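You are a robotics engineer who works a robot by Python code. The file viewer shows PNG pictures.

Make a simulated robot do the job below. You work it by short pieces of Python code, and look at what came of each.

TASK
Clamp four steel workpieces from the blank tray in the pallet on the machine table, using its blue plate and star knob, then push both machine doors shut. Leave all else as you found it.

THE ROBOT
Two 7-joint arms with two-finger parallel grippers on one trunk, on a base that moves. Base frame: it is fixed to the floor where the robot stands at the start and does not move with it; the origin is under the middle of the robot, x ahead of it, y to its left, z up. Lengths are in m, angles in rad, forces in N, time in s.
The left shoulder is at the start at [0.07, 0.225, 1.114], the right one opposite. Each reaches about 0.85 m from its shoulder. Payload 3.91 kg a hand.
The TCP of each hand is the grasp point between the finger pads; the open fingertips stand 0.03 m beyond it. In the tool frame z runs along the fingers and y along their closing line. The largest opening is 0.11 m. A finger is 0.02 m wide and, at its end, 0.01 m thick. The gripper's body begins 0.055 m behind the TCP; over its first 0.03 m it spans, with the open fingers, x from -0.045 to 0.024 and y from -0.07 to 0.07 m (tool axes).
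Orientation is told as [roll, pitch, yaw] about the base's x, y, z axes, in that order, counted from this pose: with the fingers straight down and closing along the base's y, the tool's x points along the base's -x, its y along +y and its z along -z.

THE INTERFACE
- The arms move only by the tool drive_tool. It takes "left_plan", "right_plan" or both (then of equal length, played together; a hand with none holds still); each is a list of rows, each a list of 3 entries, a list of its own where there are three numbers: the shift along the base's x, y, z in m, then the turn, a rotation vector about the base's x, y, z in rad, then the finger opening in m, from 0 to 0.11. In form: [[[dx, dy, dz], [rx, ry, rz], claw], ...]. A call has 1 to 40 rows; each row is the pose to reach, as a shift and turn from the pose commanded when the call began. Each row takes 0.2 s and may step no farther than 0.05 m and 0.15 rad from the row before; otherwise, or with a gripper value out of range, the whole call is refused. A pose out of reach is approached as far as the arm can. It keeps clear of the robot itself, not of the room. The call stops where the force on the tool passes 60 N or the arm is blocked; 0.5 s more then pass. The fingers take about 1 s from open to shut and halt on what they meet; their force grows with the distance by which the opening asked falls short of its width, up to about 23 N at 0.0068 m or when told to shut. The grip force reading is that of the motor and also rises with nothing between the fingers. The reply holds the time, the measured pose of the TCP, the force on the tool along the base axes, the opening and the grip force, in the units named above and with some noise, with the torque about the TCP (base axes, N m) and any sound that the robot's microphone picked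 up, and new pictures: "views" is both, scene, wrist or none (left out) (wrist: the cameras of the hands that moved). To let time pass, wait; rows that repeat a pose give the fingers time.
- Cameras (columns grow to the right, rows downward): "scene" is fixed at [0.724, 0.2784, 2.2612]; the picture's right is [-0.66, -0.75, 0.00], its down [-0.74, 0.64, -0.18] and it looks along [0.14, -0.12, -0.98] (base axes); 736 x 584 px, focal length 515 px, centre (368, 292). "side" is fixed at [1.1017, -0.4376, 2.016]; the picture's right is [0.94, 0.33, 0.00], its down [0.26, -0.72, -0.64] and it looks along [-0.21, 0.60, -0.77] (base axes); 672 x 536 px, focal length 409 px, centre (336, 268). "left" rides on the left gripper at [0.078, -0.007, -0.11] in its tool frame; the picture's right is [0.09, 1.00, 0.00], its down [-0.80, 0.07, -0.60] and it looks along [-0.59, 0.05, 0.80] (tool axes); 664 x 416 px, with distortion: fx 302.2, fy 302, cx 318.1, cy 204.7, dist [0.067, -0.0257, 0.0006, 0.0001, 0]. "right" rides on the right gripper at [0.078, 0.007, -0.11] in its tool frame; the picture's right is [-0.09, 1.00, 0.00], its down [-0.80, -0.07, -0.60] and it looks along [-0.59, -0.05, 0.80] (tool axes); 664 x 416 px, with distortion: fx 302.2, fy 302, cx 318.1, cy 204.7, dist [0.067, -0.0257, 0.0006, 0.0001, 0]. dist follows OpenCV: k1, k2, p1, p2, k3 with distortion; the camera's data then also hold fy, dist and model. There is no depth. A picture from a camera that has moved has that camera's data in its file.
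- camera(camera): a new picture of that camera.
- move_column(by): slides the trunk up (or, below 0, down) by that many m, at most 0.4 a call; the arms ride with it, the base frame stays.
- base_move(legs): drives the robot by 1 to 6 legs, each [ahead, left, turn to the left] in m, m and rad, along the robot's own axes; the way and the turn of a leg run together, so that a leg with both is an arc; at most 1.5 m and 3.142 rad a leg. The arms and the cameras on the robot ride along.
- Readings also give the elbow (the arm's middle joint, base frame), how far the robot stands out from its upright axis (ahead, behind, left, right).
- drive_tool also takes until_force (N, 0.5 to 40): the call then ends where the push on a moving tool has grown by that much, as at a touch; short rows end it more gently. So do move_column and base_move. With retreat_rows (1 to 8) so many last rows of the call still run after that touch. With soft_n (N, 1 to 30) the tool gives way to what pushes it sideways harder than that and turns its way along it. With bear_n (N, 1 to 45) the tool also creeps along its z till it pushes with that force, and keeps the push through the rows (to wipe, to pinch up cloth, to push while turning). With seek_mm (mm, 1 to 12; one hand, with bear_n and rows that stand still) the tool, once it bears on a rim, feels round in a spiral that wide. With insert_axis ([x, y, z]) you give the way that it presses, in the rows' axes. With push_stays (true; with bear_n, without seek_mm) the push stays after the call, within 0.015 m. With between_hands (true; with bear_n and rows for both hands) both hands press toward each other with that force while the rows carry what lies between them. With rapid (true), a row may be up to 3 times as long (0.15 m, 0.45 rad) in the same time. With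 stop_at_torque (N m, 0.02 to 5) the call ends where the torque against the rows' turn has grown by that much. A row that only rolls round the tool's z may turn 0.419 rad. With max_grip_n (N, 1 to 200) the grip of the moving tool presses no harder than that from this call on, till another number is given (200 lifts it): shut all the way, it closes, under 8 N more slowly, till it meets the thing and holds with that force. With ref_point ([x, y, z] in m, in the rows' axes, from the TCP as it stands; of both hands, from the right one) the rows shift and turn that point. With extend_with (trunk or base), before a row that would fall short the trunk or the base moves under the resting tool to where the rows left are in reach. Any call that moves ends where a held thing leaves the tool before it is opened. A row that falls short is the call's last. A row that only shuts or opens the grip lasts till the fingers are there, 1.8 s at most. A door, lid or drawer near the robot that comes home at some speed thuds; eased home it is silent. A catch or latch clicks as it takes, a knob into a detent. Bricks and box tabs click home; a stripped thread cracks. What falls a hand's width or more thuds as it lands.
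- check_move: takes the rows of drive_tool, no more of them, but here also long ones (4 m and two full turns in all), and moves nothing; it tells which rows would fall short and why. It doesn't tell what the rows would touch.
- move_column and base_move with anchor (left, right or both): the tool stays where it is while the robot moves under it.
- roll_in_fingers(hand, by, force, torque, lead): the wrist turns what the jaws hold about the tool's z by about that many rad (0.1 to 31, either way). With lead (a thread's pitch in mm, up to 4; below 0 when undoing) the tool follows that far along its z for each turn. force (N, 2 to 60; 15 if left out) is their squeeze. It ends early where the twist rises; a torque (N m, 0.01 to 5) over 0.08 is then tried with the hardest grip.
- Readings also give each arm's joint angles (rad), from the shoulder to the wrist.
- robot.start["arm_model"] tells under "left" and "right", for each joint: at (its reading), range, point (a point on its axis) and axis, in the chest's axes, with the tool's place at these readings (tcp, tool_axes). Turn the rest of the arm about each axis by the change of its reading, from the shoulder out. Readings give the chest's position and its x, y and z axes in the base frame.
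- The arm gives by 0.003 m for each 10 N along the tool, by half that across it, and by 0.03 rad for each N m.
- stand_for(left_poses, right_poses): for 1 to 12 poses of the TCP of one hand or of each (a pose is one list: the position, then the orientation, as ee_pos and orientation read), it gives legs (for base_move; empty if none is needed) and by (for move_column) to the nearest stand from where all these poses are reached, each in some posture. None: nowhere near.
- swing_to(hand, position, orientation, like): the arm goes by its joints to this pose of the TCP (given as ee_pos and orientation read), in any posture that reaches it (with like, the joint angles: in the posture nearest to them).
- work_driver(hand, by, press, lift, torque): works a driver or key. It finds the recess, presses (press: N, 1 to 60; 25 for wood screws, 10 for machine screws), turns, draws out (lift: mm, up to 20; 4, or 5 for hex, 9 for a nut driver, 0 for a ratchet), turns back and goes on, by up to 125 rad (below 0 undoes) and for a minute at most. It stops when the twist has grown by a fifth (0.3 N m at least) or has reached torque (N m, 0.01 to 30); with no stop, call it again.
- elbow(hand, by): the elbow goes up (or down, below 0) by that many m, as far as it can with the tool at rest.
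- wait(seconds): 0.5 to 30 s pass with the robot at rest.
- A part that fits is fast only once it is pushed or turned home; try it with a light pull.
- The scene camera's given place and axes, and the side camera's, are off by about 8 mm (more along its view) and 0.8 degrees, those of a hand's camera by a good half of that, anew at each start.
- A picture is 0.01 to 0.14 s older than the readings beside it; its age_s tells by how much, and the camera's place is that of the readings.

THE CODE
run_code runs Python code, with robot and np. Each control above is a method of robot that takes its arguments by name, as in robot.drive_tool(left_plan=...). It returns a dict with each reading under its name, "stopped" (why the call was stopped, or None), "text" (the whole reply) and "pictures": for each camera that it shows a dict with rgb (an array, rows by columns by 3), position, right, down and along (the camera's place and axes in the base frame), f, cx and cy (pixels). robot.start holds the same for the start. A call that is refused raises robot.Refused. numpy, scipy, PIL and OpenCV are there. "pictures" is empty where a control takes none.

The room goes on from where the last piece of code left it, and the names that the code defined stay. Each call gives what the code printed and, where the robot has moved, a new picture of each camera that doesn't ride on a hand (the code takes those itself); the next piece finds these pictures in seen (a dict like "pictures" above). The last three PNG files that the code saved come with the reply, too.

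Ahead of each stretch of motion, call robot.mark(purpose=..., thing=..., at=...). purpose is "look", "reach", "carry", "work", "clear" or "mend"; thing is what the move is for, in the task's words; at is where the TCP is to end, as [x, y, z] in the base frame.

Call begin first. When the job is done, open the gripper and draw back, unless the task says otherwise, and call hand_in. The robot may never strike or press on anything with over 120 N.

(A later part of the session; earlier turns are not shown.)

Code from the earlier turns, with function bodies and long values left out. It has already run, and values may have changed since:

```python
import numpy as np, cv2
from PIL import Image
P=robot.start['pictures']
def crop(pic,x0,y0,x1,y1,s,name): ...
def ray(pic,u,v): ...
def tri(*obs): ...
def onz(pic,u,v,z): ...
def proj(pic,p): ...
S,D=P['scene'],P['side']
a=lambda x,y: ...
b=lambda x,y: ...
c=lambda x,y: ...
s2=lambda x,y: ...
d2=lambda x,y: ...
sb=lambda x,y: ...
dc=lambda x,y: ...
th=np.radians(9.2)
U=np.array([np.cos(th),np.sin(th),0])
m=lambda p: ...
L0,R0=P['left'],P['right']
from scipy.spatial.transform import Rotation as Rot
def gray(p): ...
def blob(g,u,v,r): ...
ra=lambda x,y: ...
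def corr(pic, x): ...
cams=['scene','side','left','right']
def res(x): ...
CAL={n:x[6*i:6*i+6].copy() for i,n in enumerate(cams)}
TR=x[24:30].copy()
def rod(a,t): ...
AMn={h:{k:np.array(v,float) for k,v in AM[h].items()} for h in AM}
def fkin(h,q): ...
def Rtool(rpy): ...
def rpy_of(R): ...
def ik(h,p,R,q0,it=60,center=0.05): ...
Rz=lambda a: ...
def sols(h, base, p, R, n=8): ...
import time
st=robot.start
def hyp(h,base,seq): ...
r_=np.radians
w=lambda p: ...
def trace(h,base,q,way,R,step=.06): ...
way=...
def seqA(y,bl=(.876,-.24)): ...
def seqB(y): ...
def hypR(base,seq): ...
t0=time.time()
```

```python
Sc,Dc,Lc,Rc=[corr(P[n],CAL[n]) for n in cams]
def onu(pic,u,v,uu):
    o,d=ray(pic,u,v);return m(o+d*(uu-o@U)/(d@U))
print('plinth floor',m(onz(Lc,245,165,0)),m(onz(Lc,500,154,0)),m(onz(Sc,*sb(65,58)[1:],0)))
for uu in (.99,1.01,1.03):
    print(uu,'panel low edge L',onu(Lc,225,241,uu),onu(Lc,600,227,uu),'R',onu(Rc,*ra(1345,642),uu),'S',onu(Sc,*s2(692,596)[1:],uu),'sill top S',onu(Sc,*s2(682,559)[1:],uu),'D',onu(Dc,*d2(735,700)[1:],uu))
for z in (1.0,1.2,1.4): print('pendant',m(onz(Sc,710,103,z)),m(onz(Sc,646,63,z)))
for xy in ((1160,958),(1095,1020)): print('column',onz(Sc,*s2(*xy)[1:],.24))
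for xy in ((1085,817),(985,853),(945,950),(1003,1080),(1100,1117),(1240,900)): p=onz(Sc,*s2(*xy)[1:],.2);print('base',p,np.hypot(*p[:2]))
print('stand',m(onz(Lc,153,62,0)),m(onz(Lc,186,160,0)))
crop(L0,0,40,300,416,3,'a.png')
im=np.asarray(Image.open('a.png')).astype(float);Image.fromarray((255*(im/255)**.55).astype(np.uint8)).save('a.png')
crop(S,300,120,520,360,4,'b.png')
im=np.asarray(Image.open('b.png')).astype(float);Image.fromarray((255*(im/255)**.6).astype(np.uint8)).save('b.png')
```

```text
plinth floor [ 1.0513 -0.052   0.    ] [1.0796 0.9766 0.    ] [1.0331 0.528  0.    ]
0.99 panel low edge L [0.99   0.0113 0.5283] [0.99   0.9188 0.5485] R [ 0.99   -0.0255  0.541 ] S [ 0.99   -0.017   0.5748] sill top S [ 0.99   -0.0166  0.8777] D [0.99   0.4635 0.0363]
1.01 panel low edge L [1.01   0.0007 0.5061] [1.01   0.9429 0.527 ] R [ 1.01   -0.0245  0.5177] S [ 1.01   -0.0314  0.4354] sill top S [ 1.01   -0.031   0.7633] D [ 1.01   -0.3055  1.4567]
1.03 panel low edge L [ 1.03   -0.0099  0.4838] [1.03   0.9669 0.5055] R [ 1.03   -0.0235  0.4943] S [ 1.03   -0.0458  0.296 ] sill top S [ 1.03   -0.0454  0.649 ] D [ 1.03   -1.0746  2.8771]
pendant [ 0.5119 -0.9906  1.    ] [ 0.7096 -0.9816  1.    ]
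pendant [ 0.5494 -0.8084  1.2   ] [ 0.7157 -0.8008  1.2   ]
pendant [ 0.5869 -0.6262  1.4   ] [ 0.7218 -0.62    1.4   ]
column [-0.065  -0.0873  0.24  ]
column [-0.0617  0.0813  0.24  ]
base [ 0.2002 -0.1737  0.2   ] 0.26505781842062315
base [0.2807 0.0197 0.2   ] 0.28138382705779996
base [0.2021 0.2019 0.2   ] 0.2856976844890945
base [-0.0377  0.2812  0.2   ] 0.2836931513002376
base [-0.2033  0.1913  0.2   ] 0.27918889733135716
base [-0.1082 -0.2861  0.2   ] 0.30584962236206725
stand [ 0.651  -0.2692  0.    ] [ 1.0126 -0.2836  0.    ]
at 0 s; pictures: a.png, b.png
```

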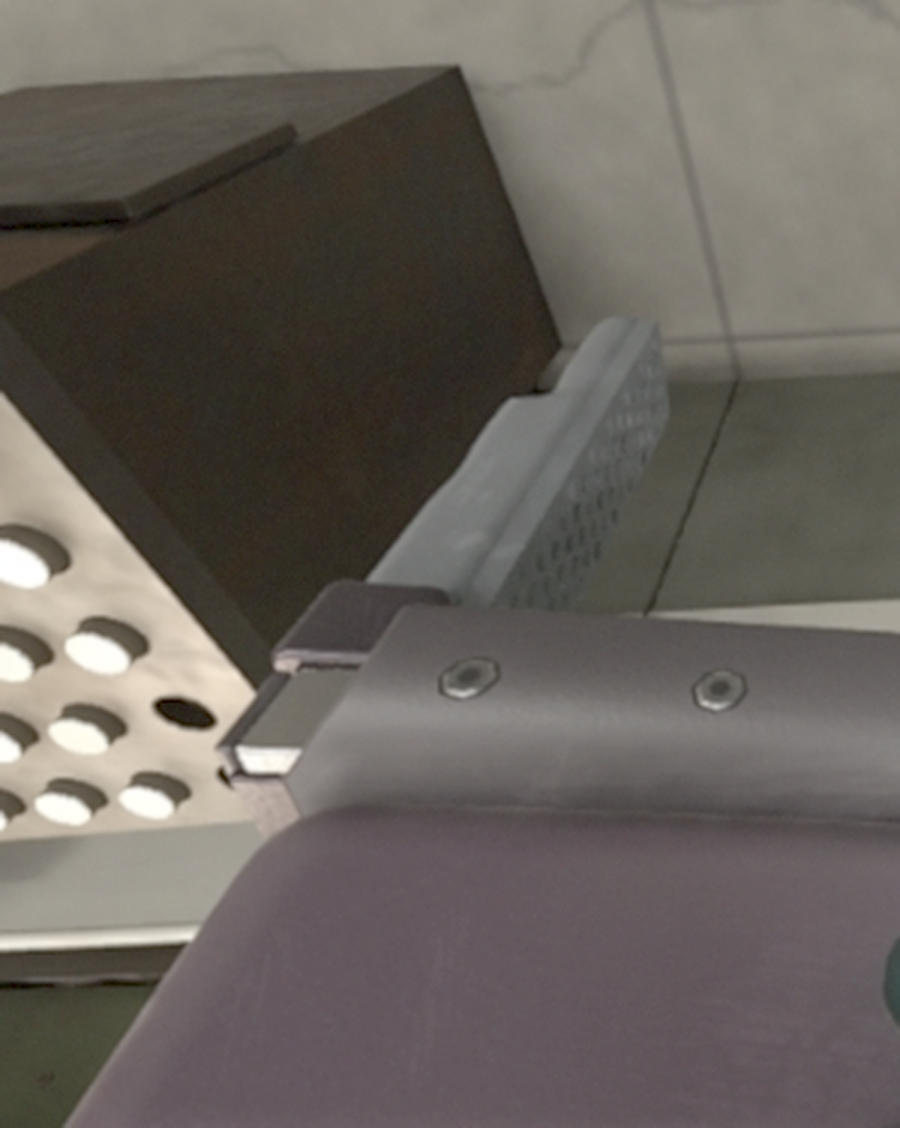

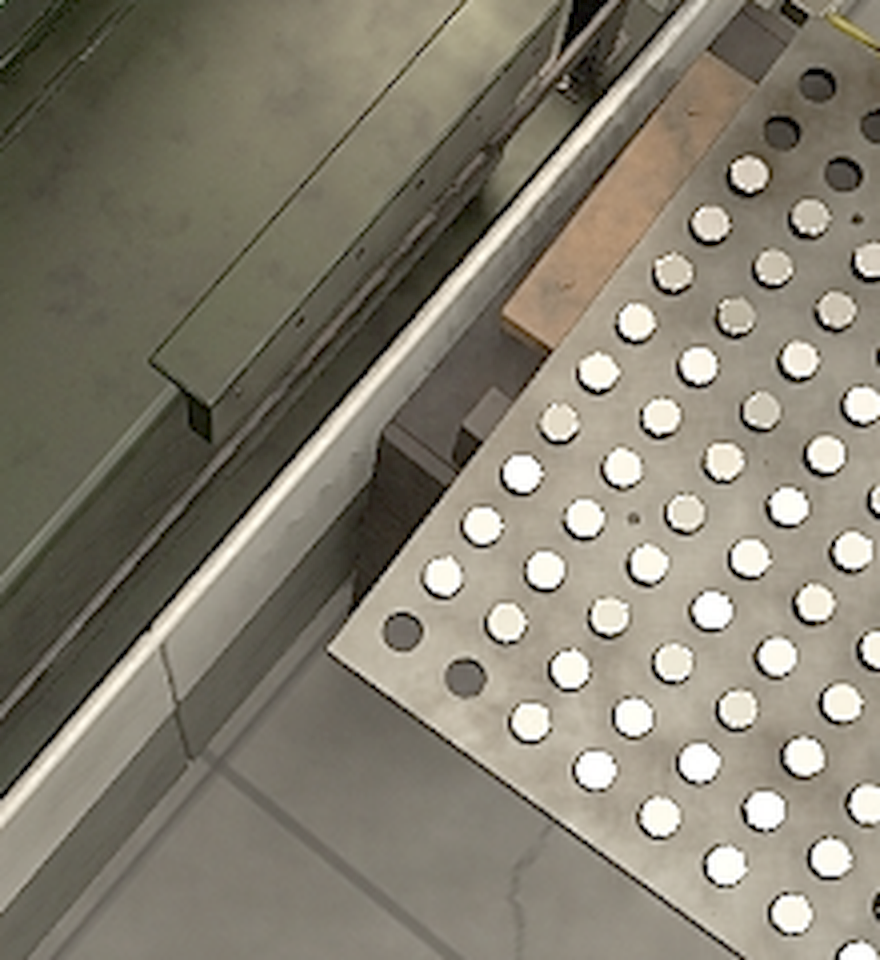

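```python
def blank(i,j,T=None):
    gx,gy,gz,ga,pi,pj=TR if T is None else T
    return np.array([gx,gy,gz])+i*pi*np.array([np.cos(ga),np.sin(ga),0])+j*pj*np.array([np.sin(ga),-np.cos(ga),0])
for ij in ((8,1),(8,2),(8,3),(8,4),(7,1),(6,0)): print(ij,m(blank(*ij)))
def seqA2(bl,bl2,y1=r_(-88),y2=0):
    return [((*bl,.93),y1),((*bl,.815),y1),((*bl,.9),y1),((1.05,-.27,1.05),(y1+y2)/2),((1.24,-.28,1.19),y2),((1.391,-.282,1.2),y2),((1.391,-.282,1.125),y2),((1.391,-.282,1.2),y2),((1.24,-.28,1.19),y2),((1.05,-.27,1.05),(y1+y2)/2),((*bl2,.9),y1),((*bl2,.815),y1),((*bl2,.9),y1),((1.05,-.27,1.05),(y1+y2)/2),((1.24,-.25,1.19),y2),((1.343,-.233,1.2),y2),((1.343,-.233,1.125),y2)]
for hd in (-110,-116,-122):
  for z in (1.34,1.38,1.42):
    base=(.715,.16,r_(hd),z)
    print(hd,z,'A:',hyp('left',base,seqA2((.877,-.19),(.882,-.338)))['text'][:130])
```

```text
(8, 1) [ 0.8753 -0.1905  0.7976]
(8, 2) [ 0.8771 -0.2393  0.7976]
(8, 3) [ 0.879  -0.2881  0.7976]
(8, 4) [ 0.8808 -0.337   0.7976]
(7, 1) [ 0.8184 -0.1926  0.7976]
(6, 0) [ 0.7596 -0.1459  0.7976]
-110 1.34 A: left hand would fall short: row 2, 3, 5, 9, 10, 15 (row 2: joint 1, 7 at its end (1 is at the shoulder); short by 0.088 m and 0.0 
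-110 1.38 A: left hand would fall short: row 1, 2, 3, 5, 9, 10, 15 (row 1: joint 1, 7 at its end (1 is at the shoulder); short by 0.013 m and 0
-110 1.42 A: left hand would fall short: row 1, 2, 3, 4, 5, 9, 10, 15 (row 1: joint 1, 7 at its end (1 is at the shoulder); short by 0.051 m an
-116 1.34 A: left hand would fall short: row 2, 3, 5, 9, 10, 15 (row 2: joint 1, 7 at its end (1 is at the shoulder); short by 0.073 m and 0.0 
-116 1.38 A: left hand would fall short: row 2, 3, 5, 9, 10, 15 (row 2: joint 1, 7 at its end (1 is at the shoulder); short by 0.113 m and 0.0 
-116 1.42 A: left hand would fall short: row 1, 2, 3, 4, 5, 9, 10, 15 (row 1: joint 1, 7 at its end (1 is at the shoulder); short by 0.042 m an
-122 1.34 A: every row is in reach
-122 1.38 A: every row is in reach
-122 1.42 A: left hand would fall short: row 1, 2, 3, 4 (row 1: joint 1 at its end (1 is at the shoulder); short by 0.03 m and 0.035 rad; anoth
at 0 s; pictures: scene, side
```

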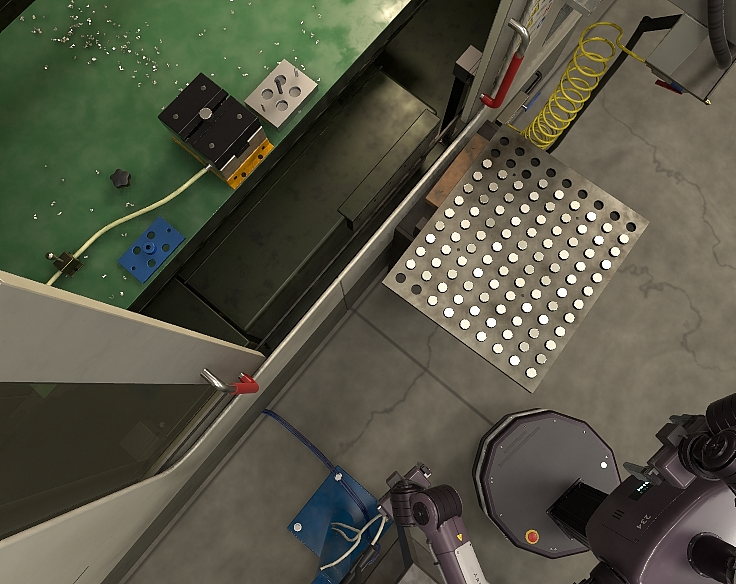

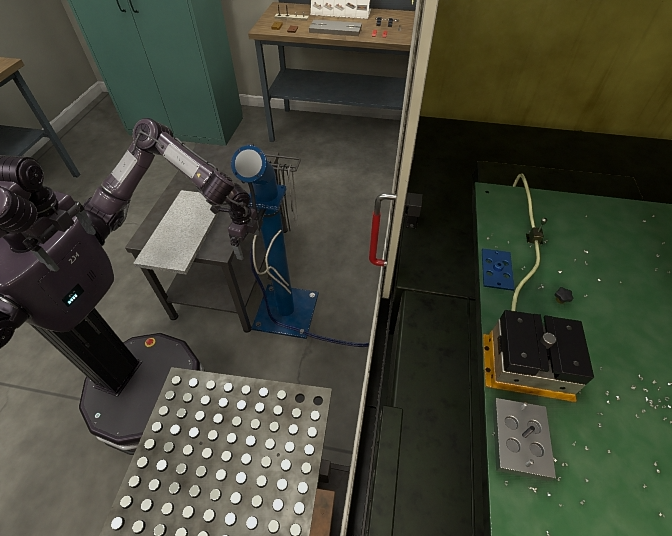

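```python
from scipy.optimize import lsq_linear
def step_ik(h,q,p,R,gain=.02,it=6):
    lo,hi=AMn[h]['range'].T;q=np.array(q,float)
    for k in range(it):
        t,Rt,ps,ax=fkin(h,q)
        e=np.r_[p-t,.3*Rot.from_matrix(R@Rt.T).as_rotvec()];J=np.r_[np.cross(ax,t-ps).T,.3*ax.T]
        g=gain*(np.exp(-(q-lo)/.2)-np.exp(-(hi-q)/.2))*(k<3)
        lam=.01
        dq=lsq_linear(np.r_[J,lam*np.eye(7)],np.r_[e,lam*g],bounds=(np.minimum(np.maximum(lo-q,-.2),-1e-9),np.maximum(np.minimum(hi-q,.2),1e-9)),method='bvls').x
        q=q+dq
    t,Rt,ps,ax=fkin(h,q)
    sv=np.linalg.svd(np.r_[np.cross(ax,t-ps).T,.3*ax.T])[1][-1]
    return q,np.linalg.norm(np.r_[p-t,.3*Rot.from_matrix(R@Rt.T).as_rotvec()]),ps,sv
def emu(h,base,q,seq,gain=.05,show=True):
    Rb=Rz(base[2]);o=np.array([base[0],base[1],base[3]]);lo,hi=AMn[h]['range'].T
    t,Rt,_,_=fkin(h,q);p0=Rb@t+o;Ra=Rb@Rt;mm=9;me=0;ms=9
    for p,y in seq:
        p=np.array(p);Rn=Rtool([0,0,y]) if np.isscalar(y) else y;rv=Rot.from_matrix(Rn@Ra.T).as_rotvec()
        n=int(max(np.linalg.norm(p-p0)/.025,np.linalg.norm(rv)/.1))+1
        for k in range(1,n+1):
            q,e,ps,sv=step_ik(h,q,Rb.T@(p0+(p-p0)*k/n-o),Rb.T@Rot.from_rotvec(rv*k/n).as_matrix()@Ra,gain)
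            mm=min(mm,np.minimum(q-lo,hi-q).min());me=max(me,e);ms=min(ms,sv)
        if show: print(p,q.round(2),'err %.3f sv %.3f'%(e,sv),'elbow',(Rb@ps[3]+o).round(2),'j5',(Rb@ps[4]+o).round(2))
        p0,Ra=p,Rn
    return round(mm,2),round(me,3),round(ms,3),q
qL=np.array(st['left_joint angles'])
print(emu('left',(.715,.16,r_(-122),1.36),qL,seqA2((.877,-.19),(.882,-.338))))
print(emu('left',(.715,.16,r_(-122),1.36),qL,seqA2((.877,-.19),(.882,-.338),r_(-178),r_(-180))))
```

```text
[ 0.877 -0.19   0.93 ] [-0.49  1.66 -0.37  2.32 -0.82 -0.47  2.73] err 0.000 sv 0.043 elbow [ 1.11 -0.2   1.37] j5 [ 0.89 -0.22  1.19]
[ 0.877 -0.19   0.815] [-0.44  1.17 -0.47  1.95 -0.77 -0.65  2.26] err 0.000 sv 0.083 elbow [ 1.12 -0.13  1.24] j5 [ 0.91 -0.22  1.06]
[ 0.877 -0.19   0.9  ] [-0.53  1.49 -0.33  2.23 -0.86 -0.55  2.6 ] err 0.000 sv 0.047 elbow [ 1.12 -0.17  1.32] j5 [ 0.9  -0.22  1.15]
[ 1.05 -0.27  1.05] [ 0.7   2.22 -1.34  2.18 -0.89  0.13  3.  ] err 0.000 sv 0.122 elbow [ 1.14 -0.06  1.49] j5 [ 1.04 -0.26  1.31]
[ 1.24 -0.28  1.19] [ 0.99  2.32 -1.24  1.54 -1.47  0.39  3.  ] err 0.004 sv 0.104 elbow [ 1.15 -0.01  1.47] j5 [ 1.22 -0.28  1.45]
[ 1.391 -0.282  1.2  ] [ 0.44  2.02 -1.38  0.7  -1.3   0.93  2.56] err 0.000 sv 0.037 elbow [ 1.13 -0.12  1.46] j5 [ 1.34 -0.31  1.43]
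[ 1.391 -0.282  1.125] [ 0.72  1.96 -1.56  0.77 -1.18  0.77  2.66] err 0.000 sv 0.047 elbow [ 1.14 -0.11  1.43] j5 [ 1.34 -0.31  1.37]
[ 1.391 -0.282  1.2  ] [ 0.43  2.03 -1.39  0.72 -1.27  0.94  2.59] err 0.000 sv 0.040 elbow [ 1.13 -0.12  1.47] j5 [ 1.34 -0.31  1.43]
[ 1.24 -0.28  1.19] [ 0.99  2.32 -1.24  1.54 -1.47  0.39  3.  ] err 0.004 sv 0.104 elbow [ 1.15 -0.01  1.47] j5 [ 1.22 -0.28  1.45]
[ 1.05 -0.27  1.05] [ 1.1   2.18 -1.52  2.15 -1.14  0.04  2.92] err 0.000 sv 0.131 elbow [ 1.16 -0.03  1.43] j5 [ 1.05 -0.27  1.31]
[ 0.882 -0.338  0.9  ] [ 1.    1.41 -1.64  1.82 -0.98 -0.23  2.51] err 0.000 sv 0.135 elbow [ 1.09 -0.22  1.32] j5 [ 0.89 -0.35  1.16]
[ 0.882 -0.338  0.815] [ 0.87  1.23 -1.71  1.59 -0.77 -0.22  2.44] err 0.000 sv 0.135 elbow [ 1.06 -0.24  1.28] j5 [ 0.89 -0.35  1.08]
[ 0.882 -0.338  0.9  ] [ 0.99  1.41 -1.63  1.82 -0.98 -0.23  2.51] err 0.000 sv 0.135 elbow [ 1.09 -0.22  1.32] j5 [ 0.89 -0.35  1.16]
[ 1.05 -0.27  1.05] [ 1.09  2.18 -1.52  2.15 -1.14  0.04  2.92] err 0.000 sv 0.131 elbow [ 1.16 -0.03  1.43] j5 [ 1.05 -0.27  1.31]
[ 1.24 -0.25  1.19] [ 1.05  2.41 -1.28  1.64 -1.47  0.38  3.  ] err 0.002 sv 0.113 elbow [1.15 0.02 1.47] j5 [ 1.21 -0.25  1.45]
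[ 1.343 -0.233  1.2  ] [ 0.81  2.32 -1.41  1.22 -1.34  0.61  2.71] err 0.000 sv 0.080 elbow [ 1.14 -0.02  1.49] j5 [ 1.3  -0.25  1.45]
[ 1.343 -0.233  1.125] [ 0.95  2.27 -1.59  1.26 -1.19  0.52  2.79] err 0.000 sv 0.090 elbow [ 1.15 -0.02  1.46] j5 [ 1.31 -0.25  1.38]
(np.float64(-0.0), np.float64(0.004), np.float64(0.027), array([ 0.9484,  2.2667, -1.5914,  1.2626, -1.1858,  0.5182,  2.7946]))
[ 0.877 -0.19   0.93 ] [-0.71  1.75 -0.2   2.32 -0.74 -0.45  1.19] err 0.000 sv 0.031 elbow [ 1.1  -0.21  1.39] j5 [ 0.89 -0.22  1.19]
[ 0.877 -0.19   0.815] [-0.53  1.1  -0.34  1.95 -0.81 -0.69  0.64] err 0.000 sv 0.081 elbow [ 1.12 -0.11  1.23] j5 [ 0.92 -0.22  1.06]
[ 0.877 -0.19   0.9  ] [-0.7   1.42 -0.13  2.22 -0.91 -0.57  1.  ] err 0.000 sv 0.033 elbow [ 1.13 -0.16  1.31] j5 [ 0.9  -0.22  1.15]
[ 1.05 -0.27  1.05] [-0.14  2.46 -1.09  2.21 -0.18  0.25  0.9 ] err 0.000 sv 0.127 elbow [ 1.02 -0.15  1.58] j5 [ 1.04 -0.26  1.31]
[ 1.24 -0.28  1.19] [ 0.19  2.56 -1.4   1.74 -0.42  0.81  0.39] err 0.000 sv 0.133 elbow [ 1.05 -0.07  1.6 ] j5 [ 1.19 -0.26  1.43]
[ 1.391 -0.282  1.2  ] [ 0.19  2.21 -1.63  1.06 -0.35  1.12  0.21] err 0.000 sv 0.091 elbow [ 1.1  -0.12  1.52] j5 [ 1.32 -0.27  1.42]
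[ 1.391 -0.282  1.125] [ 0.27  2.09 -1.68  1.06 -0.33  0.99  0.22] err 0.000 sv 0.091 elbow [ 1.12 -0.13  1.49] j5 [ 1.33 -0.27  1.36]
[ 1.391 -0.282  1.2  ] [ 0.19  2.21 -1.62  1.06 -0.36  1.12  0.2 ] err 0.000 sv 0.091 elbow [ 1.1  -0.12  1.52] j5 [ 1.32 -0.27  1.42]
[ 1.24 -0.28  1.19] [ 0.23  2.55 -1.39  1.73 -0.49  0.8   0.35] err 0.000 sv 0.131 elbow [ 1.05 -0.07  1.59] j5 [ 1.19 -0.26  1.43]
[ 1.05 -0.27  1.05] [ 0.35  2.29 -1.2   2.2  -0.63  0.19  0.73] err 0.000 sv 0.119 elbow [ 1.1  -0.09  1.54] j5 [ 1.04 -0.26  1.31]
[ 0.882 -0.338  0.9  ] [ 0.29  1.37 -0.83  1.8  -1.09 -0.31  0.86] err 0.000 sv 0.099 elbow [ 1.1  -0.2   1.29] j5 [ 0.9  -0.35  1.16]
[ 0.882 -0.338  0.815] [ 0.26  1.18 -0.92  1.56 -0.94 -0.37  0.69] err 0.000 sv 0.113 elbow [ 1.08 -0.2   1.24] j5 [ 0.9  -0.35  1.08]
[ 0.882 -0.338  0.9  ] [ 0.3   1.37 -0.84  1.8  -1.09 -0.31  0.86] err 0.000 sv 0.099 elbow [ 1.1  -0.2   1.29] j5 [ 0.9  -0.35  1.16]
[ 1.05 -0.27  1.05] [ 0.32  2.3  -1.19  2.2  -0.61  0.2   0.74] err 0.000 sv 0.119 elbow [ 1.1  -0.1   1.54] j5 [ 1.04 -0.26  1.31]
[ 1.24 -0.25  1.19] [ 0.48  2.56 -1.39  1.77 -0.8   0.71  0.15] err 0.000 sv 0.127 elbow [ 1.08 -0.02  1.58] j5 [ 1.19 -0.24  1.44]
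[ 1.343 -0.233  1.2  ] [ 0.44  2.41 -1.56  1.38 -0.76  0.89 -0.07] err 0.000 sv 0.104 elbow [ 1.1  -0.05  1.55] j5 [ 1.28 -0.24  1.44]
[ 1.343 -0.233  1.125] [ 0.55  2.3  -1.66  1.38 -0.69  0.75 -0.03] err 0.000 sv 0.107 elbow [ 1.12 -0.06  1.52] j5 [ 1.29 -0.23  1.37]
(np.float64(0.0), np.float64(0.0), np.float64(0.024), array([ 0.5544,  2.2984, -1.6633,  1.3843, -0.6946,  0.7496, -0.0266]))
at 0 s; pictures: none, as the robot has not moved
```

```python
def seqA3(bl,bl2,y1=r_(-178),y2=r_(-180)):
    return [((*bl,.93),y1),((*bl,.815),y1),((*bl,.9),y1),((1.05,-.33,1.03),y1),((1.26,-.31,1.18),y2),((1.391,-.282,1.21),y2),((1.391,-.282,1.125),y2),((1.391,-.282,1.21),y2),((1.26,-.31,1.19),y2),((1.05,-.33,1.03),y1),((*bl2,.9),y1),((*bl2,.815),y1),((*bl2,.9),y1),((1.05,-.33,1.03),y1),((1.26,-.29,1.18),y2),((1.343,-.233,1.2),y2),((1.343,-.233,1.125),y2)]
for hd in (-110,-116,-122,-128):
  for z in (1.32,1.36,1.40):
    base=(.715,.17,r_(hd),z);sq=seqA3((.882,-.386),(.877,-.239))
    print(hd,z,emu('left',base,qL,sq,show=False)[:3],'A:',hyp('left',base,sq)['text'][:130])
```

```text
-110 1.32 (np.float64(-0.0), np.float64(0.074), np.float64(0.062)) A: left hand would fall short: row 2, 3, 12, 13 (row 2: joint 1, 2 at its end (1 is at the shoulder); short by 0.083 m and 0.0 rad; a
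-110 1.36 (np.float64(-0.0), np.float64(0.11), np.float64(0.07)) A: left hand would fall short: row 1, 2, 3, 11, 12, 13 (row 1: joint 1, 2 at its end (1 is at the shoulder); short by 0.007 m and 0.0
-110 1.4 (np.float64(-0.0), np.float64(0.151), np.float64(0.068)) A: left hand would fall short: row 1, 2, 3, 4, 11, 12, 13, 14 (row 1: joint 1, 2 at its end (1 is at the shoulder); short by 0.049 m 
-116 1.32 (np.float64(-0.0), np.float64(0.058), np.float64(0.032)) A: left hand would fall short: row 2, 3 (row 2: joint 1, 2 at its end (1 is at the shoulder); short by 0.059 m and 0.0 rad; another p
-116 1.36 (np.float64(-0.0), np.float64(0.096), np.float64(0.038)) A: left hand would fall short: row 2, 3, 12, 13 (row 2: joint 1, 2 at its end (1 is at the shoulder); short by 0.099 m and 0.0 rad; a
-116 1.4 (np.float64(-0.0), np.float64(0.135), np.float64(0.029)) A: left hand would fall short: row 1, 2, 3, 4, 11, 12, 13 (row 1: joint 1, 2 at its end (1 is at the shoulder); short by 0.026 m and 
-122 1.32 (np.float64(-0.0), np.float64(0.042), np.float64(0.067)) A: left hand would fall short: row 2 (row 2: joint 1 at its end (1 is at the shoulder); short by 0.042 m and 0.0 rad; another posture
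-122 1.36 (np.float64(-0.0), np.float64(0.081), np.float64(0.044)) A: left hand would fall short: row 2, 3, 12, 13 (row 2: joint 1 at its end (1 is at the shoulder); short by 0.082 m and 0.0 rad; anot
-122 1.4 (np.float64(-0.0), np.float64(0.117), np.float64(0.034)) A: left hand would fall short: row 1, 2, 3, 11, 12, 13 (row 1: joint 1 at its end (1 is at the shoulder); short by 0.008 m and 0.017 
-128 1.32 (np.float64(-0.0), np.float64(0.027), np.float64(0.057)) A: every row is in reach
-128 1.36 (np.float64(-0.0), np.float64(0.062), np.float64(0.068)) A: left hand would fall short: row 2, 3 (row 2: joint 1 at its end (1 is at the shoulder); short by 0.062 m and 0.0 rad; another post
-128 1.4 (np.float64(-0.0), np.float64(0.097), np.float64(0.059)) A: left hand would fall short: row 2, 3 (row 2: joint 1 at its end (1 is at the shoulder); short by 0.102 m and 0.0 rad; another post
at 0 s; pictures: scene, side
```

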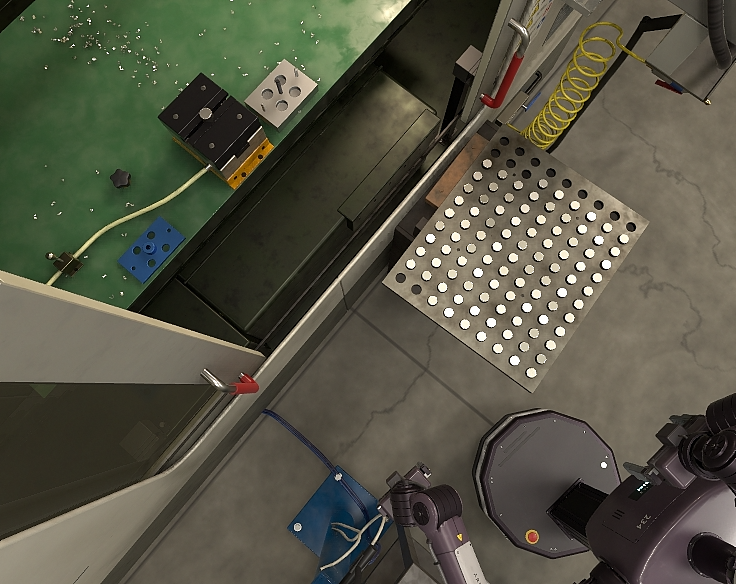

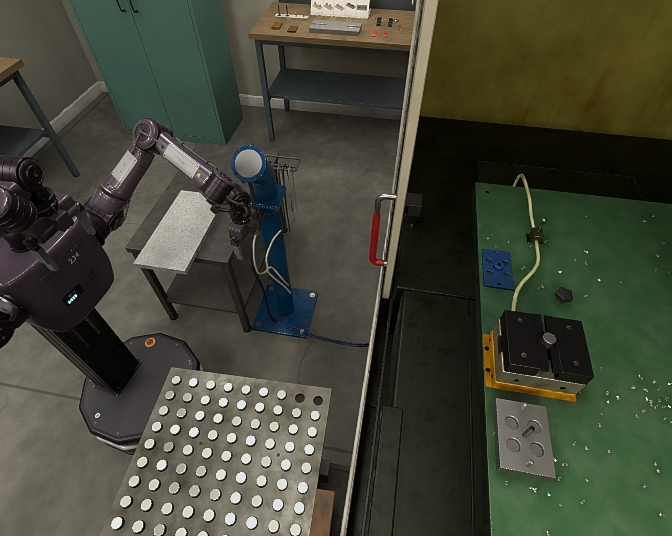

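```python
def doorclear(pw,edge=.28):
    dd=9
    for s in np.linspace(0,1,9):
        for pp in (pw[1]*(1-s)+pw[3]*s,pw[3]*(1-s)+pw[4]*s): dd=min(dd,np.hypot(max(abs(pp[0]-1.035)-.02,0),max(edge-pp[1],0)))
    return dd
def emu(h,base,q,seq,gain=.05,show=True,step=.03):
    Rb=Rz(base[2]);o=np.array([base[0],base[1],base[3]]);lo,hi=AMn[h]['range'].T
    t,Rt,_,_=fkin(h,q);p0=Rb@t+o;Ra=Rb@Rt;mm=9;me=0;ms=9;dd=9
    for p,y in seq:
        p=np.array(p);Rn=Rtool([0,0,y]) if np.isscalar(y) else y;rv=Rot.from_matrix(Rn@Ra.T).as_rotvec()
        n=int(max(np.linalg.norm(p-p0)/step,np.linalg.norm(rv)/.12))+1
        for k in range(1,n+1):
            q,e,ps,sv=step_ik(h,q,Rb.T@(p0+(p-p0)*k/n-o),Rb.T@Rot.from_rotvec(rv*k/n).as_matrix()@Ra,gain,it=5)
            mm=min(mm,np.minimum(q-lo,hi-q).min());me=max(me,e);ms=min(ms,sv);dd=min(dd,doorclear(ps@Rb.T+o))
        if show: print(p,q.round(2),'err %.3f sv %.3f'%(e,sv),'elbow',(Rb@ps[3]+o).round(2),'j5',(Rb@ps[4]+o).round(2))
        p0,Ra=p,Rn
    return round(float(mm),2),round(float(me),3),round(float(ms),3),round(float(dd),3),q
t0=time.time()
for hd in (-116,-124,-132):
  for z in (1.34,1.40):
    base=(.715,.17,r_(hd),z);sq=[((.99,-.27,1.08),r_(-150))]+seqA3((.877,-.239),(.882,-.386))
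    print(hd,z,emu('left',base,qL,sq,show=False)[:4])
qA=np.array([0.44,2.41,-1.56,1.38,-0.76,0.89,-0.07])
def seqB2(y):
    return [((1.36,.0,1.27),y),((1.351,.2,1.24),y),((1.351,.2365,1.105),y),((1.351,.2365,1.18),y),((1.36,.12,1.27),y),((1.37,-.257,1.27),y),((1.37,-.257,1.14),y),((1.37,-.257,1.27),y),((1.48,.06,1.26),y),((1.518,.154,1.2),y),((1.518,.154,1.11),y),((1.518,.154,1.2),y),((1.48,.08,1.27),y),((1.37,-.257,1.27),y),((1.37,-.257,1.16),y)]
for hd in (-55,-65,-75):
  for v in (.04,.09):
    for z in (1.36,1.42):
        print('B',hd,v,z,emu('left',(.715,v,r_(hd),z),qA,seqB2(r_(-180)),show=False)[:4])
print(time.time()-t0)
```

```text
-116 1.34 (0.02, 0.0, 0.044, 0.285)
-116 1.4 (0.15, 0.0, 0.052, 0.292)
-124 1.34 (0.11, 0.0, 0.068, 0.313)
-124 1.4 (0.18, 0.0, 0.061, 0.322)
-132 1.34 (0.05, 0.0, 0.064, 0.325)
-132 1.4 (0.15, 0.0, 0.061, 0.349)
B -55 0.04 1.36 (-0.0, 0.032, 0.053, 0.0)
B -55 0.04 1.42 (-0.0, 0.023, 0.05, 0.0)
B -55 0.09 1.36 (-0.0, 0.059, 0.044, 0.0)
B -55 0.09 1.42 (-0.0, 0.056, 0.046, 0.0)
B -65 0.04 1.36 (-0.0, 0.0, 0.043, 0.018)
B -65 0.04 1.42 (0.04, 0.0, 0.034, 0.041)
B -65 0.09 1.36 (-0.0, 0.017, 0.042, 0.007)
B -65 0.09 1.42 (-0.0, 0.001, 0.035, 0.02)
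B -75 0.04 1.36 (-0.0, 0.005, 0.057, 0.012)
B -75 0.04 1.42 (-0.0, 0.0, 0.053, 0.022)
B -75 0.09 1.36 (-0.0, 0.0, 0.054, 0.004)
B -75 0.09 1.42 (0.0, 0.0, 0.044, 0.027)
3.4652273654937744
at 0 s; pictures: none, as the robot has not moved
```

```python
print(emu('left',(.715,.04,r_(-65),1.42),qA,seqB2(r_(-180)))[:4])
for hd,v in ((-80,.12),(-95,.15),(-105,.19),(-115,.19)):
    base=(.72,v,r_(hd),1.42);print(hd,v)
    for s in sols('left',base,(1.36,0,1.27),Rtool([0,0,np.pi]),n=30):
        if s[1][1]>1.6: print('  ',s[1].round(2),s[2][3].round(2),emu('left',base,s[1],seqB2(r_(-180)),show=False)[:4])
```

```text
[1.36 0.   1.27] [ 0.12  2.41 -0.62  1.82 -0.92  0.7  -0.27] err 0.000 sv 0.113 elbow [1.13 0.17 1.64] j5 [ 1.31 -0.01  1.52]
[1.351 0.2   1.24 ] [ 0.47  2.51 -1.25  1.83 -0.85  0.65 -0.72] err 0.000 sv 0.126 elbow [1.08 0.25 1.63] j5 [1.32 0.17 1.49]
[1.351  0.2365 1.105 ] [ 0.59  2.24 -1.58  1.72 -0.65  0.42 -0.75] err 0.000 sv 0.127 elbow [1.13 0.27 1.56] j5 [1.33 0.22 1.36]
[1.351  0.2365 1.18  ] [ 0.54  2.4  -1.44  1.77 -0.76  0.55 -0.77] err 0.000 sv 0.127 elbow [1.1  0.26 1.6 ] j5 [1.32 0.21 1.43]
[1.36 0.12 1.27] [ 0.43  2.44 -0.97  1.83 -1.02  0.66 -0.6 ] err 0.000 sv 0.117 elbow [1.1  0.24 1.62] j5 [1.32 0.09 1.52]
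[ 1.37  -0.257  1.27 ] [-0.76  2.53  0.22  1.21 -1.03  0.87 -0.05] err 0.000 sv 0.084 elbow [ 1.18 -0.02  1.59] j5 [ 1.31 -0.26  1.51]
[ 1.37  -0.257  1.14 ] [-1.03  2.43  0.33  1.22 -0.86  0.66  0.06] err 0.000 sv 0.092 elbow [ 1.21 -0.03  1.53] j5 [ 1.32 -0.25  1.39]
[ 1.37  -0.257  1.27 ] [-0.77  2.52  0.25  1.2  -1.07  0.85 -0.08] err 0.000 sv 0.082 elbow [ 1.18 -0.02  1.58] j5 [ 1.31 -0.26  1.51]
[1.48 0.06 1.26] [-0.15  2.17 -0.55  1.22 -1.1   0.8  -0.72] err 0.000 sv 0.069 elbow [1.19 0.14 1.58] j5 [1.44 0.02 1.5 ]
[1.518 0.154 1.2  ] [-0.23  2.01 -0.71  0.97 -0.94  0.87 -0.86] err 0.000 sv 0.050 elbow [1.21 0.15 1.53] j5 [1.48 0.11 1.44]
[1.518 0.154 1.11 ] [-0.42  1.85 -0.57  0.93 -0.81  0.77 -0.79] err 0.000 sv 0.034 elbow [1.23 0.16 1.48] j5 [1.48 0.12 1.35]
[1.518 0.154 1.2  ] [-0.23  2.02 -0.72  0.97 -0.93  0.87 -0.85] err 0.000 sv 0.051 elbow [1.21 0.15 1.53] j5 [1.48 0.11 1.44]
[1.48 0.08 1.27] [-0.11  2.21 -0.63  1.22 -1.07  0.84 -0.74] err 0.000 sv 0.071 elbow [1.18 0.15 1.59] j5 [1.44 0.04 1.51]
[ 1.37  -0.257  1.27 ] [-0.76  2.53  0.23  1.21 -1.05  0.86 -0.06] err 0.000 sv 0.084 elbow [ 1.18 -0.02  1.59] j5 [ 1.31 -0.26  1.51]
[ 1.37  -0.257  1.16 ] [-0.98  2.43  0.32  1.23 -0.9   0.68  0.04] err 0.000 sv 0.092 elbow [ 1.2  -0.03  1.53] j5 [ 1.32 -0.26  1.41]
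(0.04, 0.0, 0.034, 0.041)
-80 0.12
   [ 0.44  2.36 -0.87  1.8  -1.13  0.62 -0.31] [1.16 0.21 1.61] (-0.0, 0.0, 0.061, 0.01)
-95 0.15
   [ 0.69  2.51 -1.23  1.75 -1.17  0.61 -0.42] [1.14 0.19 1.6 ] (-0.0, 0.049, 0.046, 0.067)
-105 0.19
   [-0.53  2.48 -1.93  1.7   1.02  0.7   0.69] [ 1.08 -0.09  1.62] (-0.0, 0.0, 0.056, 0.187)
-115 0.19
   [-0.2   2.39 -2.23  1.62  0.89  0.77  0.58] [ 1.08 -0.08  1.63] (-0.0, 0.027, 0.03, 0.158)
at 0 s; pictures: none, as the robot has not moved
```

```python
pk=[(1.391,-.2335),(1.391,-.282),(1.343,-.233),(1.342,-.281)]
def seqA4(bls,y1=r_(-178),y2=r_(-180)):
    sq=[((1.05,-.24,1.08),r_(-150))]
    for bl,p in zip(bls,pk):
        sq+=[((*bl,.9),y1),((*bl,.815),y1),((*bl,.88),y1),((1.08,-.25,1.0),y1),((1.26,-.27,1.17),y2),((*p,1.2),y2),((*p,1.125),y2),((*p,1.2),y2),((1.26,-.27,1.17),y2),((1.08,-.25,1.0),y1)]
    return sq[:-2]
bls=[tuple(m(blank(*ij))[:2]) for ij in ((8,1),(8,2),(7,1),(7,2))]
qB=np.array([-0.53,2.48,-1.93,1.7,1.02,0.7,0.69])
for hd in (-95,-100,-105,-110):
  for z in (1.38,1.42):
    base=(.725,.18,r_(hd),z)
    print(hd,z,'A',[emu('left',base,qL,seqA4(bls),gain=g,show=False)[:3] for g in (0.005,.1)],'B',[emu('left',base,qB,seqB2(r_(-180)),gain=g,show=False)[:4] for g in (.005,.1)])
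base=(.725,.18,r_(-105),1.41)
emu('left',base,qL,seqA4(bls[:2]));emu('left',base,qB,seqB2(r_(-180)))
print(hyp('left',base,seqA4(bls[:2]+bls[3:]))['text'])
```

```text
-95 1.38 A [(-0.0, 0.175, 0.077), (-0.0, 0.175, 0.067)] B [(-0.0, 0.026, 0.022, 0.188), (-0.0, 0.026, 0.042, 0.187)]
-95 1.42 A [(-0.0, 0.21, 0.076), (-0.0, 0.21, 0.067)] B [(-0.0, 0.022, 0.013, 0.19), (-0.0, 0.022, 0.043, 0.187)]
-100 1.38 A [(-0.0, 0.158, 0.069), (-0.0, 0.158, 0.065)] B [(-0.0, 0.004, 0.035, 0.199), (-0.0, 0.004, 0.05, 0.196)]
-100 1.42 A [(-0.0, 0.193, 0.076), (-0.0, 0.193, 0.064)] B [(-0.0, 0.0, 0.032, 0.198), (-0.0, 0.0, 0.045, 0.197)]
-105 1.38 A [(-0.0, 0.142, 0.019), (-0.0, 0.142, 0.018)] B [(-0.0, 0.0, 0.053, 0.203), (0.0, 0.0, 0.062, 0.201)]
-105 1.42 A [(-0.0, 0.178, 0.035), (-0.0, 0.178, 0.028)] B [(-0.0, 0.0, 0.059, 0.185), (0.0, 0.0, 0.059, 0.184)]
-110 1.38 A [(0.0, 0.0, 0.041), (0.14, 0.0, 0.046)] B [(-0.0, 0.003, 0.058, 0.167), (-0.0, 0.003, 0.058, 0.167)]
-110 1.42 A [(-0.0, 0.166, 0.002), (0.22, 0.0, 0.046)] B [(-0.0, 0.001, 0.038, 0.149), (-0.0, 0.001, 0.038, 0.149)]
[ 1.05 -0.24  1.08] [-0.18  1.95 -0.34  2.1  -0.94  0.08  1.31] err 0.000 sv 0.060 elbow [ 1.19 -0.05  1.51] j5 [ 1.05 -0.24  1.34]
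[ 0.8753 -0.1905  0.9   ] [-1.15  2.57  0.13  2.12 -0.29 -0.15  1.43] err 0.072 sv 0.120 elbow [ 1.02 -0.21  1.5 ] j5 [ 0.92 -0.21  1.23]
[ 0.8753 -0.1905  0.815 ] [-1.15  2.57  0.03  2.1  -0.16 -0.13  1.37] err 0.151 sv 0.124 elbow [ 1.02 -0.21  1.5 ] j5 [ 0.95 -0.21  1.22]
[ 0.8753 -0.1905  0.88  ] [-1.15  2.57  0.1   2.12 -0.26 -0.15  1.42] err 0.090 sv 0.121 elbow [ 1.02 -0.21  1.5 ] j5 [ 0.92 -0.21  1.23]
[ 1.08 -0.25  1.  ] [-0.76  2.2  -0.26  1.93 -0.4   0.12  0.91] err 0.000 sv 0.103 elbow [ 1.13 -0.13  1.52] j5 [ 1.07 -0.24  1.26]
[ 1.26 -0.27  1.17] [-0.22  2.36 -0.81  1.66 -0.42  0.69  0.53] err 0.000 sv 0.116 elbow [ 1.12 -0.05  1.61] j5 [ 1.22 -0.25  1.42]
[ 1.391  -0.2335  1.2   ] [-0.22  2.24 -1.02  1.28 -0.36  0.93  0.3 ] err 0.000 sv 0.096 elbow [ 1.15 -0.05  1.58] j5 [ 1.33 -0.22  1.43]
[ 1.391  -0.2335  1.125 ] [-0.31  2.09 -0.95  1.24 -0.35  0.81  0.31] err 0.000 sv 0.082 elbow [ 1.17 -0.06  1.54] j5 [ 1.34 -0.22  1.37]
[ 1.391  -0.2335  1.2   ] [-0.22  2.24 -1.02  1.28 -0.38  0.93  0.29] err 0.000 sv 0.095 elbow [ 1.15 -0.05  1.58] j5 [ 1.33 -0.22  1.43]
[ 1.26 -0.27  1.17] [-0.17  2.33 -0.79  1.66 -0.51  0.67  0.48] err 0.000 sv 0.111 elbow [ 1.13 -0.05  1.6 ] j5 [ 1.22 -0.25  1.42]
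[ 1.08 -0.25  1.  ] [-0.65  1.95 -0.16  1.91 -0.68  0.04  0.75] err 0.000 sv 0.064 elbow [ 1.17 -0.09  1.49] j5 [ 1.08 -0.25  1.26]
[ 0.8771 -0.2393  0.9   ] [-1.15  2.57  0.15  2.02 -0.3  -0.06  1.41] err 0.072 sv 0.134 elbow [ 1.02 -0.21  1.5 ] j5 [ 0.92 -0.24  1.23]
[ 0.8771 -0.2393  0.815 ] [-1.15  2.57  0.05  2.01 -0.18 -0.07  1.36] err 0.151 sv 0.134 elbow [ 1.02 -0.21  1.5 ] j5 [ 0.95 -0.23  1.22]
[ 0.8771 -0.2393  0.88  ] [-1.15  2.57  0.13  2.02 -0.27 -0.07  1.4 ] err 0.090 sv 0.134 elbow [ 1.02 -0.21  1.5 ] j5 [ 0.92 -0.24  1.23]
[ 1.08 -0.25  1.  ] [-0.76  2.2  -0.27  1.93 -0.39  0.12  0.91] err 0.000 sv 0.104 elbow [ 1.13 -0.13  1.52] j5 [ 1.07 -0.24  1.26]
[ 1.26 -0.27  1.17] [-0.22  2.37 -0.81  1.66 -0.42  0.69  0.53] err 0.000 sv 0.117 elbow [ 1.12 -0.05  1.61] j5 [ 1.22 -0.25  1.42]
[ 1.391 -0.282  1.2  ] [-0.41  2.2  -0.84  1.12 -0.37  1.    0.35] err 0.000 sv 0.081 elbow [ 1.15 -0.08  1.56] j5 [ 1.33 -0.26  1.43]
[ 1.391 -0.282  1.125] [-0.57  2.07 -0.72  1.07 -0.34  0.9   0.37] err 0.000 sv 0.068 elbow [ 1.16 -0.09  1.51] j5 [ 1.34 -0.26  1.36]
[ 1.391 -0.282  1.2  ] [-0.41  2.19 -0.84  1.11 -0.39  1.    0.34] err 0.000 sv 0.081 elbow [ 1.15 -0.08  1.56] j5 [ 1.33 -0.26  1.43]
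[1.36 0.   1.27] [-0.52  2.5  -1.97  1.72  1.04  0.7   0.67] err 0.000 sv 0.115 elbow [ 1.08 -0.1   1.61] j5 [1.32 0.03 1.52]
[1.351 0.2   1.24 ] [-0.14  2.23 -2.56  1.67  1.1   0.61  0.25] err 0.000 sv 0.092 elbow [ 1.16 -0.01  1.59] j5 [1.31 0.21 1.49]
[1.351  0.2365 1.105 ] [ 0.51  2.33 -2.56  1.65  0.31  0.57 -0.21] err 0.000 sv 0.115 elbow [1.17 0.11 1.58] j5 [1.31 0.23 1.36]
[1.351  0.2365 1.18  ] [ 0.34  2.47 -2.48  1.7   0.33  0.7  -0.21] err 0.000 sv 0.124 elbow [1.14 0.1  1.62] j5 [1.3  0.23 1.43]
[1.36 0.12 1.27] [-0.09  2.56 -2.19  1.77  0.61  0.83  0.18] err 0.000 sv 0.127 elbow [1.09 0.   1.65] j5 [1.31 0.13 1.51]
[ 1.37  -0.257  1.27 ] [-0.56  2.46 -1.31  1.23  0.75  1.    1.14] err 0.000 sv 0.094 elbow [ 1.09 -0.11  1.6 ] j5 [ 1.34 -0.2   1.5 ]
[ 1.37  -0.257  1.14 ] [-0.81  2.31 -1.11  1.23  0.63  0.77  1.07] err 0.000 sv 0.098 elbow [ 1.11 -0.14  1.54] j5 [ 1.34 -0.21  1.38]
[ 1.37  -0.257  1.27 ] [-0.53  2.46 -1.3   1.24  0.69  1.01  1.1 ] err 0.000 sv 0.097 elbow [ 1.09 -0.11  1.6 ] j5 [ 1.34 -0.2   1.5 ]
[1.48 0.06 1.26] [ 0.05  2.21 -2.23  1.14  0.9   0.97  0.65] err 0.000 sv 0.073 elbow [1.17 0.01 1.58] j5 [1.43 0.1  1.49]
[1.518 0.154 1.2  ] [ 0.61  2.14 -2.56  0.91  0.56  1.07  0.28] err 0.000 sv 0.062 elbow [1.2  0.09 1.53] j5 [1.45 0.17 1.43]
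[1.518 0.154 1.11 ] [ 0.89  2.08 -2.56  0.9   0.05  0.98 -0.12] err 0.000 sv 0.060 elbow [1.21 0.1  1.48] j5 [1.46 0.15 1.34]
[1.518 0.154 1.2  ] [ 0.63  2.21 -2.34  0.98  0.04  1.09 -0.13] err 0.000 sv 0.075 elbow [1.19 0.1  1.54] j5 [1.45 0.15 1.42]
[1.48 0.08 1.27] [ 0.28  2.39 -1.99  1.26  0.02  1.09 -0.03] err 0.000 sv 0.106 elbow [1.15 0.07 1.61] j5 [1.41 0.08 1.49]
[ 1.37  -0.257  1.27 ] [-0.26  2.41 -1.03  1.31 -0.24  1.06  0.45] err 0.000 sv 0.106 elbow [ 1.11 -0.06  1.61] j5 [ 1.31 -0.23  1.5 ]
[ 1.37  -0.257  1.16 ] [-0.37  2.22 -0.94  1.3  -0.24  0.86  0.45] err 0.000 sv 0.096 elbow [ 1.15 -0.07  1.56] j5 [ 1.32 -0.23  1.4 ]
Traceback (most recent call last):
  File "code19", line 16, in <module>
    print(hyp('left',base,seqA4(bls[:2]+bls[3:]))['text'])
          ~~~^^^^^^^^^^^^^^^^^^^^^^^^^^^^^^^^^^^^
  File "code8", line 8, in hyp
    return robot.check_move(**{h+'_plan':rows})
           ~~~~~~~~~~~~~~~~^^^^^^^^^^^^^^^^^^^^
Refused: row 25 goes too far
at 0 s; pictures: scene, side
```

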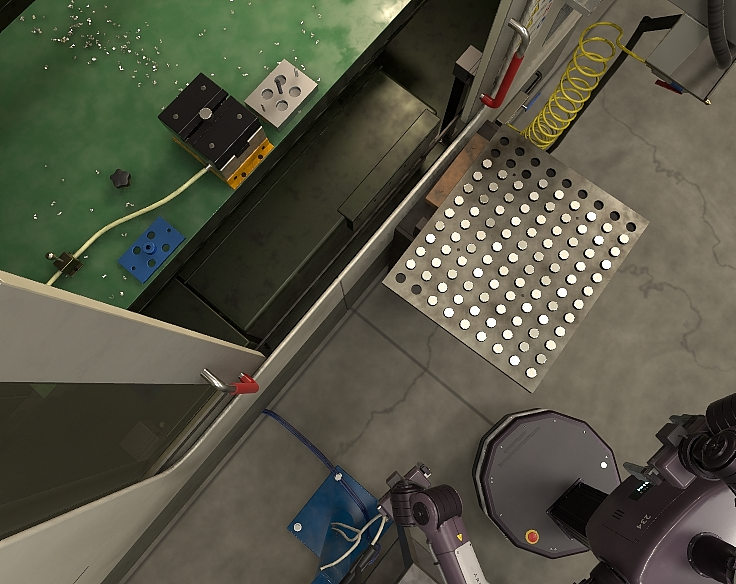

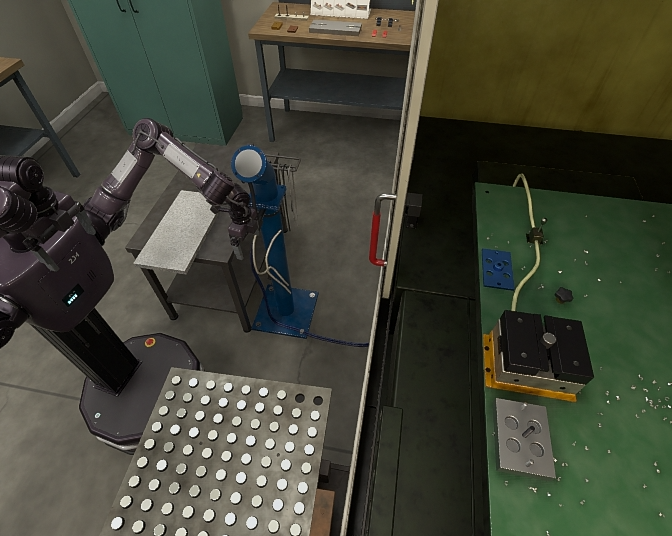

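```python
LOG=[];SHOTS=[]
def rec(r,show=True):
    global st
    st={**st,**{k:v for k,v in r.items() if k!='pictures'}};LOG.append(st)
    if show:
        print('t',r.get('time_s'),'stopped',r['stopped'],'L(m)',m(np.array(st['left_ee_pos'])),st['left_orientation'],'F',st['left_force'],'w',st['left_width'],'q',st['left_joint angles'],'elb',m(np.array(st['left_elbow'])).round(2))
    return r
def shot(cam='left'):
    p=robot.camera(camera=cam)['pictures'][cam];p=dict(p);p['st']=st;p['cam']=cam;SHOTS.append(p);return p
def arc_to(u,v,hd):
    x0,y0,h0=st['robot x, y, heading'];d=w((u,v,0))-[x0,y0,0];t=hd+th-h0;t=(t+np.pi)%(2*np.pi)-np.pi
    l=Rz(-h0-t/2)@d/np.sinc(t/2/np.pi);return [float(l[0]),float(l[1]),float(t)]
fl=lambda p:[float(x) for x in p]
robot.mark(purpose='reach',thing='steel workpiece in the blank tray',at=fl(w((.76,-.44,1.29))))
r=rec(robot.move_column(by=.29));print(r['text']);shot();shot('right')
r=rec(robot.base_move(legs=[arc_to(.36,.06,r_(-81))]));print(r['text']);shot();shot('right');shot('scene');shot('side')
b_=m(np.array([*st['robot x, y, heading'][:2],0]));print(b_)
if not r['stopped'] and np.linalg.norm(b_[:2]-[.36,.06])<.04:
    r=rec(robot.base_move(legs=[arc_to(.718,.175,r_(-122))]));print(r['text']);print(m(np.array([*st['robot x, y, heading'][:2],0])))
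    Image.fromarray(shot()['rgb']).save('a.png');Image.fromarray(shot('right')['rgb']).save('b.png')
```

```text
t 4.1 stopped None L(m) [0.5467 0.2807 1.2892] [-0.002, 0.002, 0.001] F [0.0, 0.7, 0.5] w 0.11 q [-0.522, 2.407, 0.463, 1.642, -1.265, 0.679, 2.166] elb [0.26 0.38 1.59]
time_s: 4.1
left_ee_pos: [0.4948, 0.3645, 1.2892]
left_orientation: [-0.002, 0.002, 0.001]
left_force: [0.0, 0.7, 0.5]
left_moment: [0.02, 0.0, 0.0]
left_width: 0.11
left_grasp_force: 0.0
left_joint angles: [-0.522, 2.407, 0.463, 1.642, -1.265, 0.679, 2.166]
left_elbow: [0.2, 0.4198, 1.5898]
right_ee_pos: [0.3068, -0.0366, 1.6191]
right_orientation: [-0.001, 0.002, 0.001]
right_force: [-0.1, -0.3, -0.5]
right_moment: [0.03, 0.02, -0.02]
right_width: 0.1098
right_grasp_force: 0.1
right_joint angles: [2.951, 0.321, -2.178, 1.445, 0.904, 2.009, -1.328]
right_elbow: [0.1383, -0.3037, 1.6846]
trunk travel left (down, up): [-0.899, 0.041]
robot x, y, heading: [-0.0007, -0.0026, -0.001]
stands out: [0.547, 0.265, 0.5, 0.381]
chest position: [0.0064, 0.0022, 1.4038]
chest axes: [[1.0, 0.0, -0.0035], [0.0, 1.0, -0.0013], [0.0035, 0.0013, 1.0]]
t 7.8 stopped None L(m) [ 0.7978 -0.372   1.2902] [-0.003, 0.0, -1.261] F [-0.4, 0.9, -0.4] w 0.11 q [-0.52, 2.407, 0.463, 1.642, -1.267, 0.681, 2.166] elb [ 0.81 -0.07  1.59]
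time_s: 7.8
left_ee_pos: [0.847, -0.2397, 1.2902]
left_orientation: [-0.003, 0.0, -1.261]
left_force: [-0.4, 0.9, -0.4]
left_moment: [0.02, -0.02, 0.01]
left_width: 0.11
left_grasp_force: 0.0
left_joint angles: [-0.52, 2.407, 0.463, 1.642, -1.267, 0.681, 2.166]
left_elbow: [0.8093, 0.0567, 1.5929]
right_ee_pos: [0.4066, -0.1822, 1.6209]
right_orientation: [-0.001, 0.001, -1.259]
right_force: [0.2, -0.5, -0.4]
right_moment: [-0.02, -0.04, 0.02]
right_width: 0.1098
right_grasp_force: 0.2
right_joint angles: [2.953, 0.323, -2.176, 1.445, 0.902, 2.009, -1.328]
right_elbow: [0.1021, -0.103, 1.6847]
trunk travel left (down, up): [-0.899, 0.041]
robot x, y, heading: [0.3487, 0.1207, -1.258]
stands out: [0.545, 0.265, 0.5, 0.382]
chest position: [0.3519, 0.1144, 1.4036]
chest axes: [[0.3063, -0.9519, -0.0023], [0.9519, 0.3063, -0.0008], [0.0015, -0.0019, 1.0]]
cut short: leg 1
[0.3635 0.0634 0.    ]
t 10.5 stopped None L(m) [ 0.7582 -0.4442  1.2889] [0.0, 0.005, -1.978] F [0.4, 0.1, 0.1] w 0.11 q [-0.524, 2.41, 0.464, 1.641, -1.265, 0.681, 2.166] elb [ 0.97 -0.22  1.6 ]
time_s: 10.5
left_ee_pos: [0.8195, -0.3173, 1.2889]
left_orientation: [0.0, 0.005, -1.978]
left_force: [0.4, 0.1, 0.1]
left_moment: [-0.03, -0.02, -0.02]
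left_width: 0.11
left_grasp_force: 0.0
left_joint angles: [-0.524, 2.41, 0.464, 1.641, -1.265, 0.681, 2.166]
left_elbow: [0.9927, -0.066, 1.5962]
right_ee_pos: [0.5258, 0.0139, 1.6198]
right_orientation: [0.0, 0.003, -1.977]
right_force: [-0.3, 0.7, 0.6]
right_moment: [0.01, -0.02, 0.0]
right_width: 0.1098
right_grasp_force: 0.1
right_joint angles: [2.951, 0.323, -2.178, 1.445, 0.902, 2.011, -1.328]
right_elbow: [0.3501, 0.2738, 1.684]
trunk travel left (down, up): [-0.899, 0.041]
robot x, y, heading: [0.6818, 0.2806, -1.974]
stands out: [0.548, 0.265, 0.498, 0.384]
chest position: [0.6798, 0.2756, 1.4032]
chest axes: [[-0.3945, -0.9189, -0.0043], [0.9189, -0.3945, -0.0002], [-0.0015, -0.004, 1.0]]
[0.7179 0.168  0.    ]
at 10 s; pictures: scene, side, a.png, b.png
```

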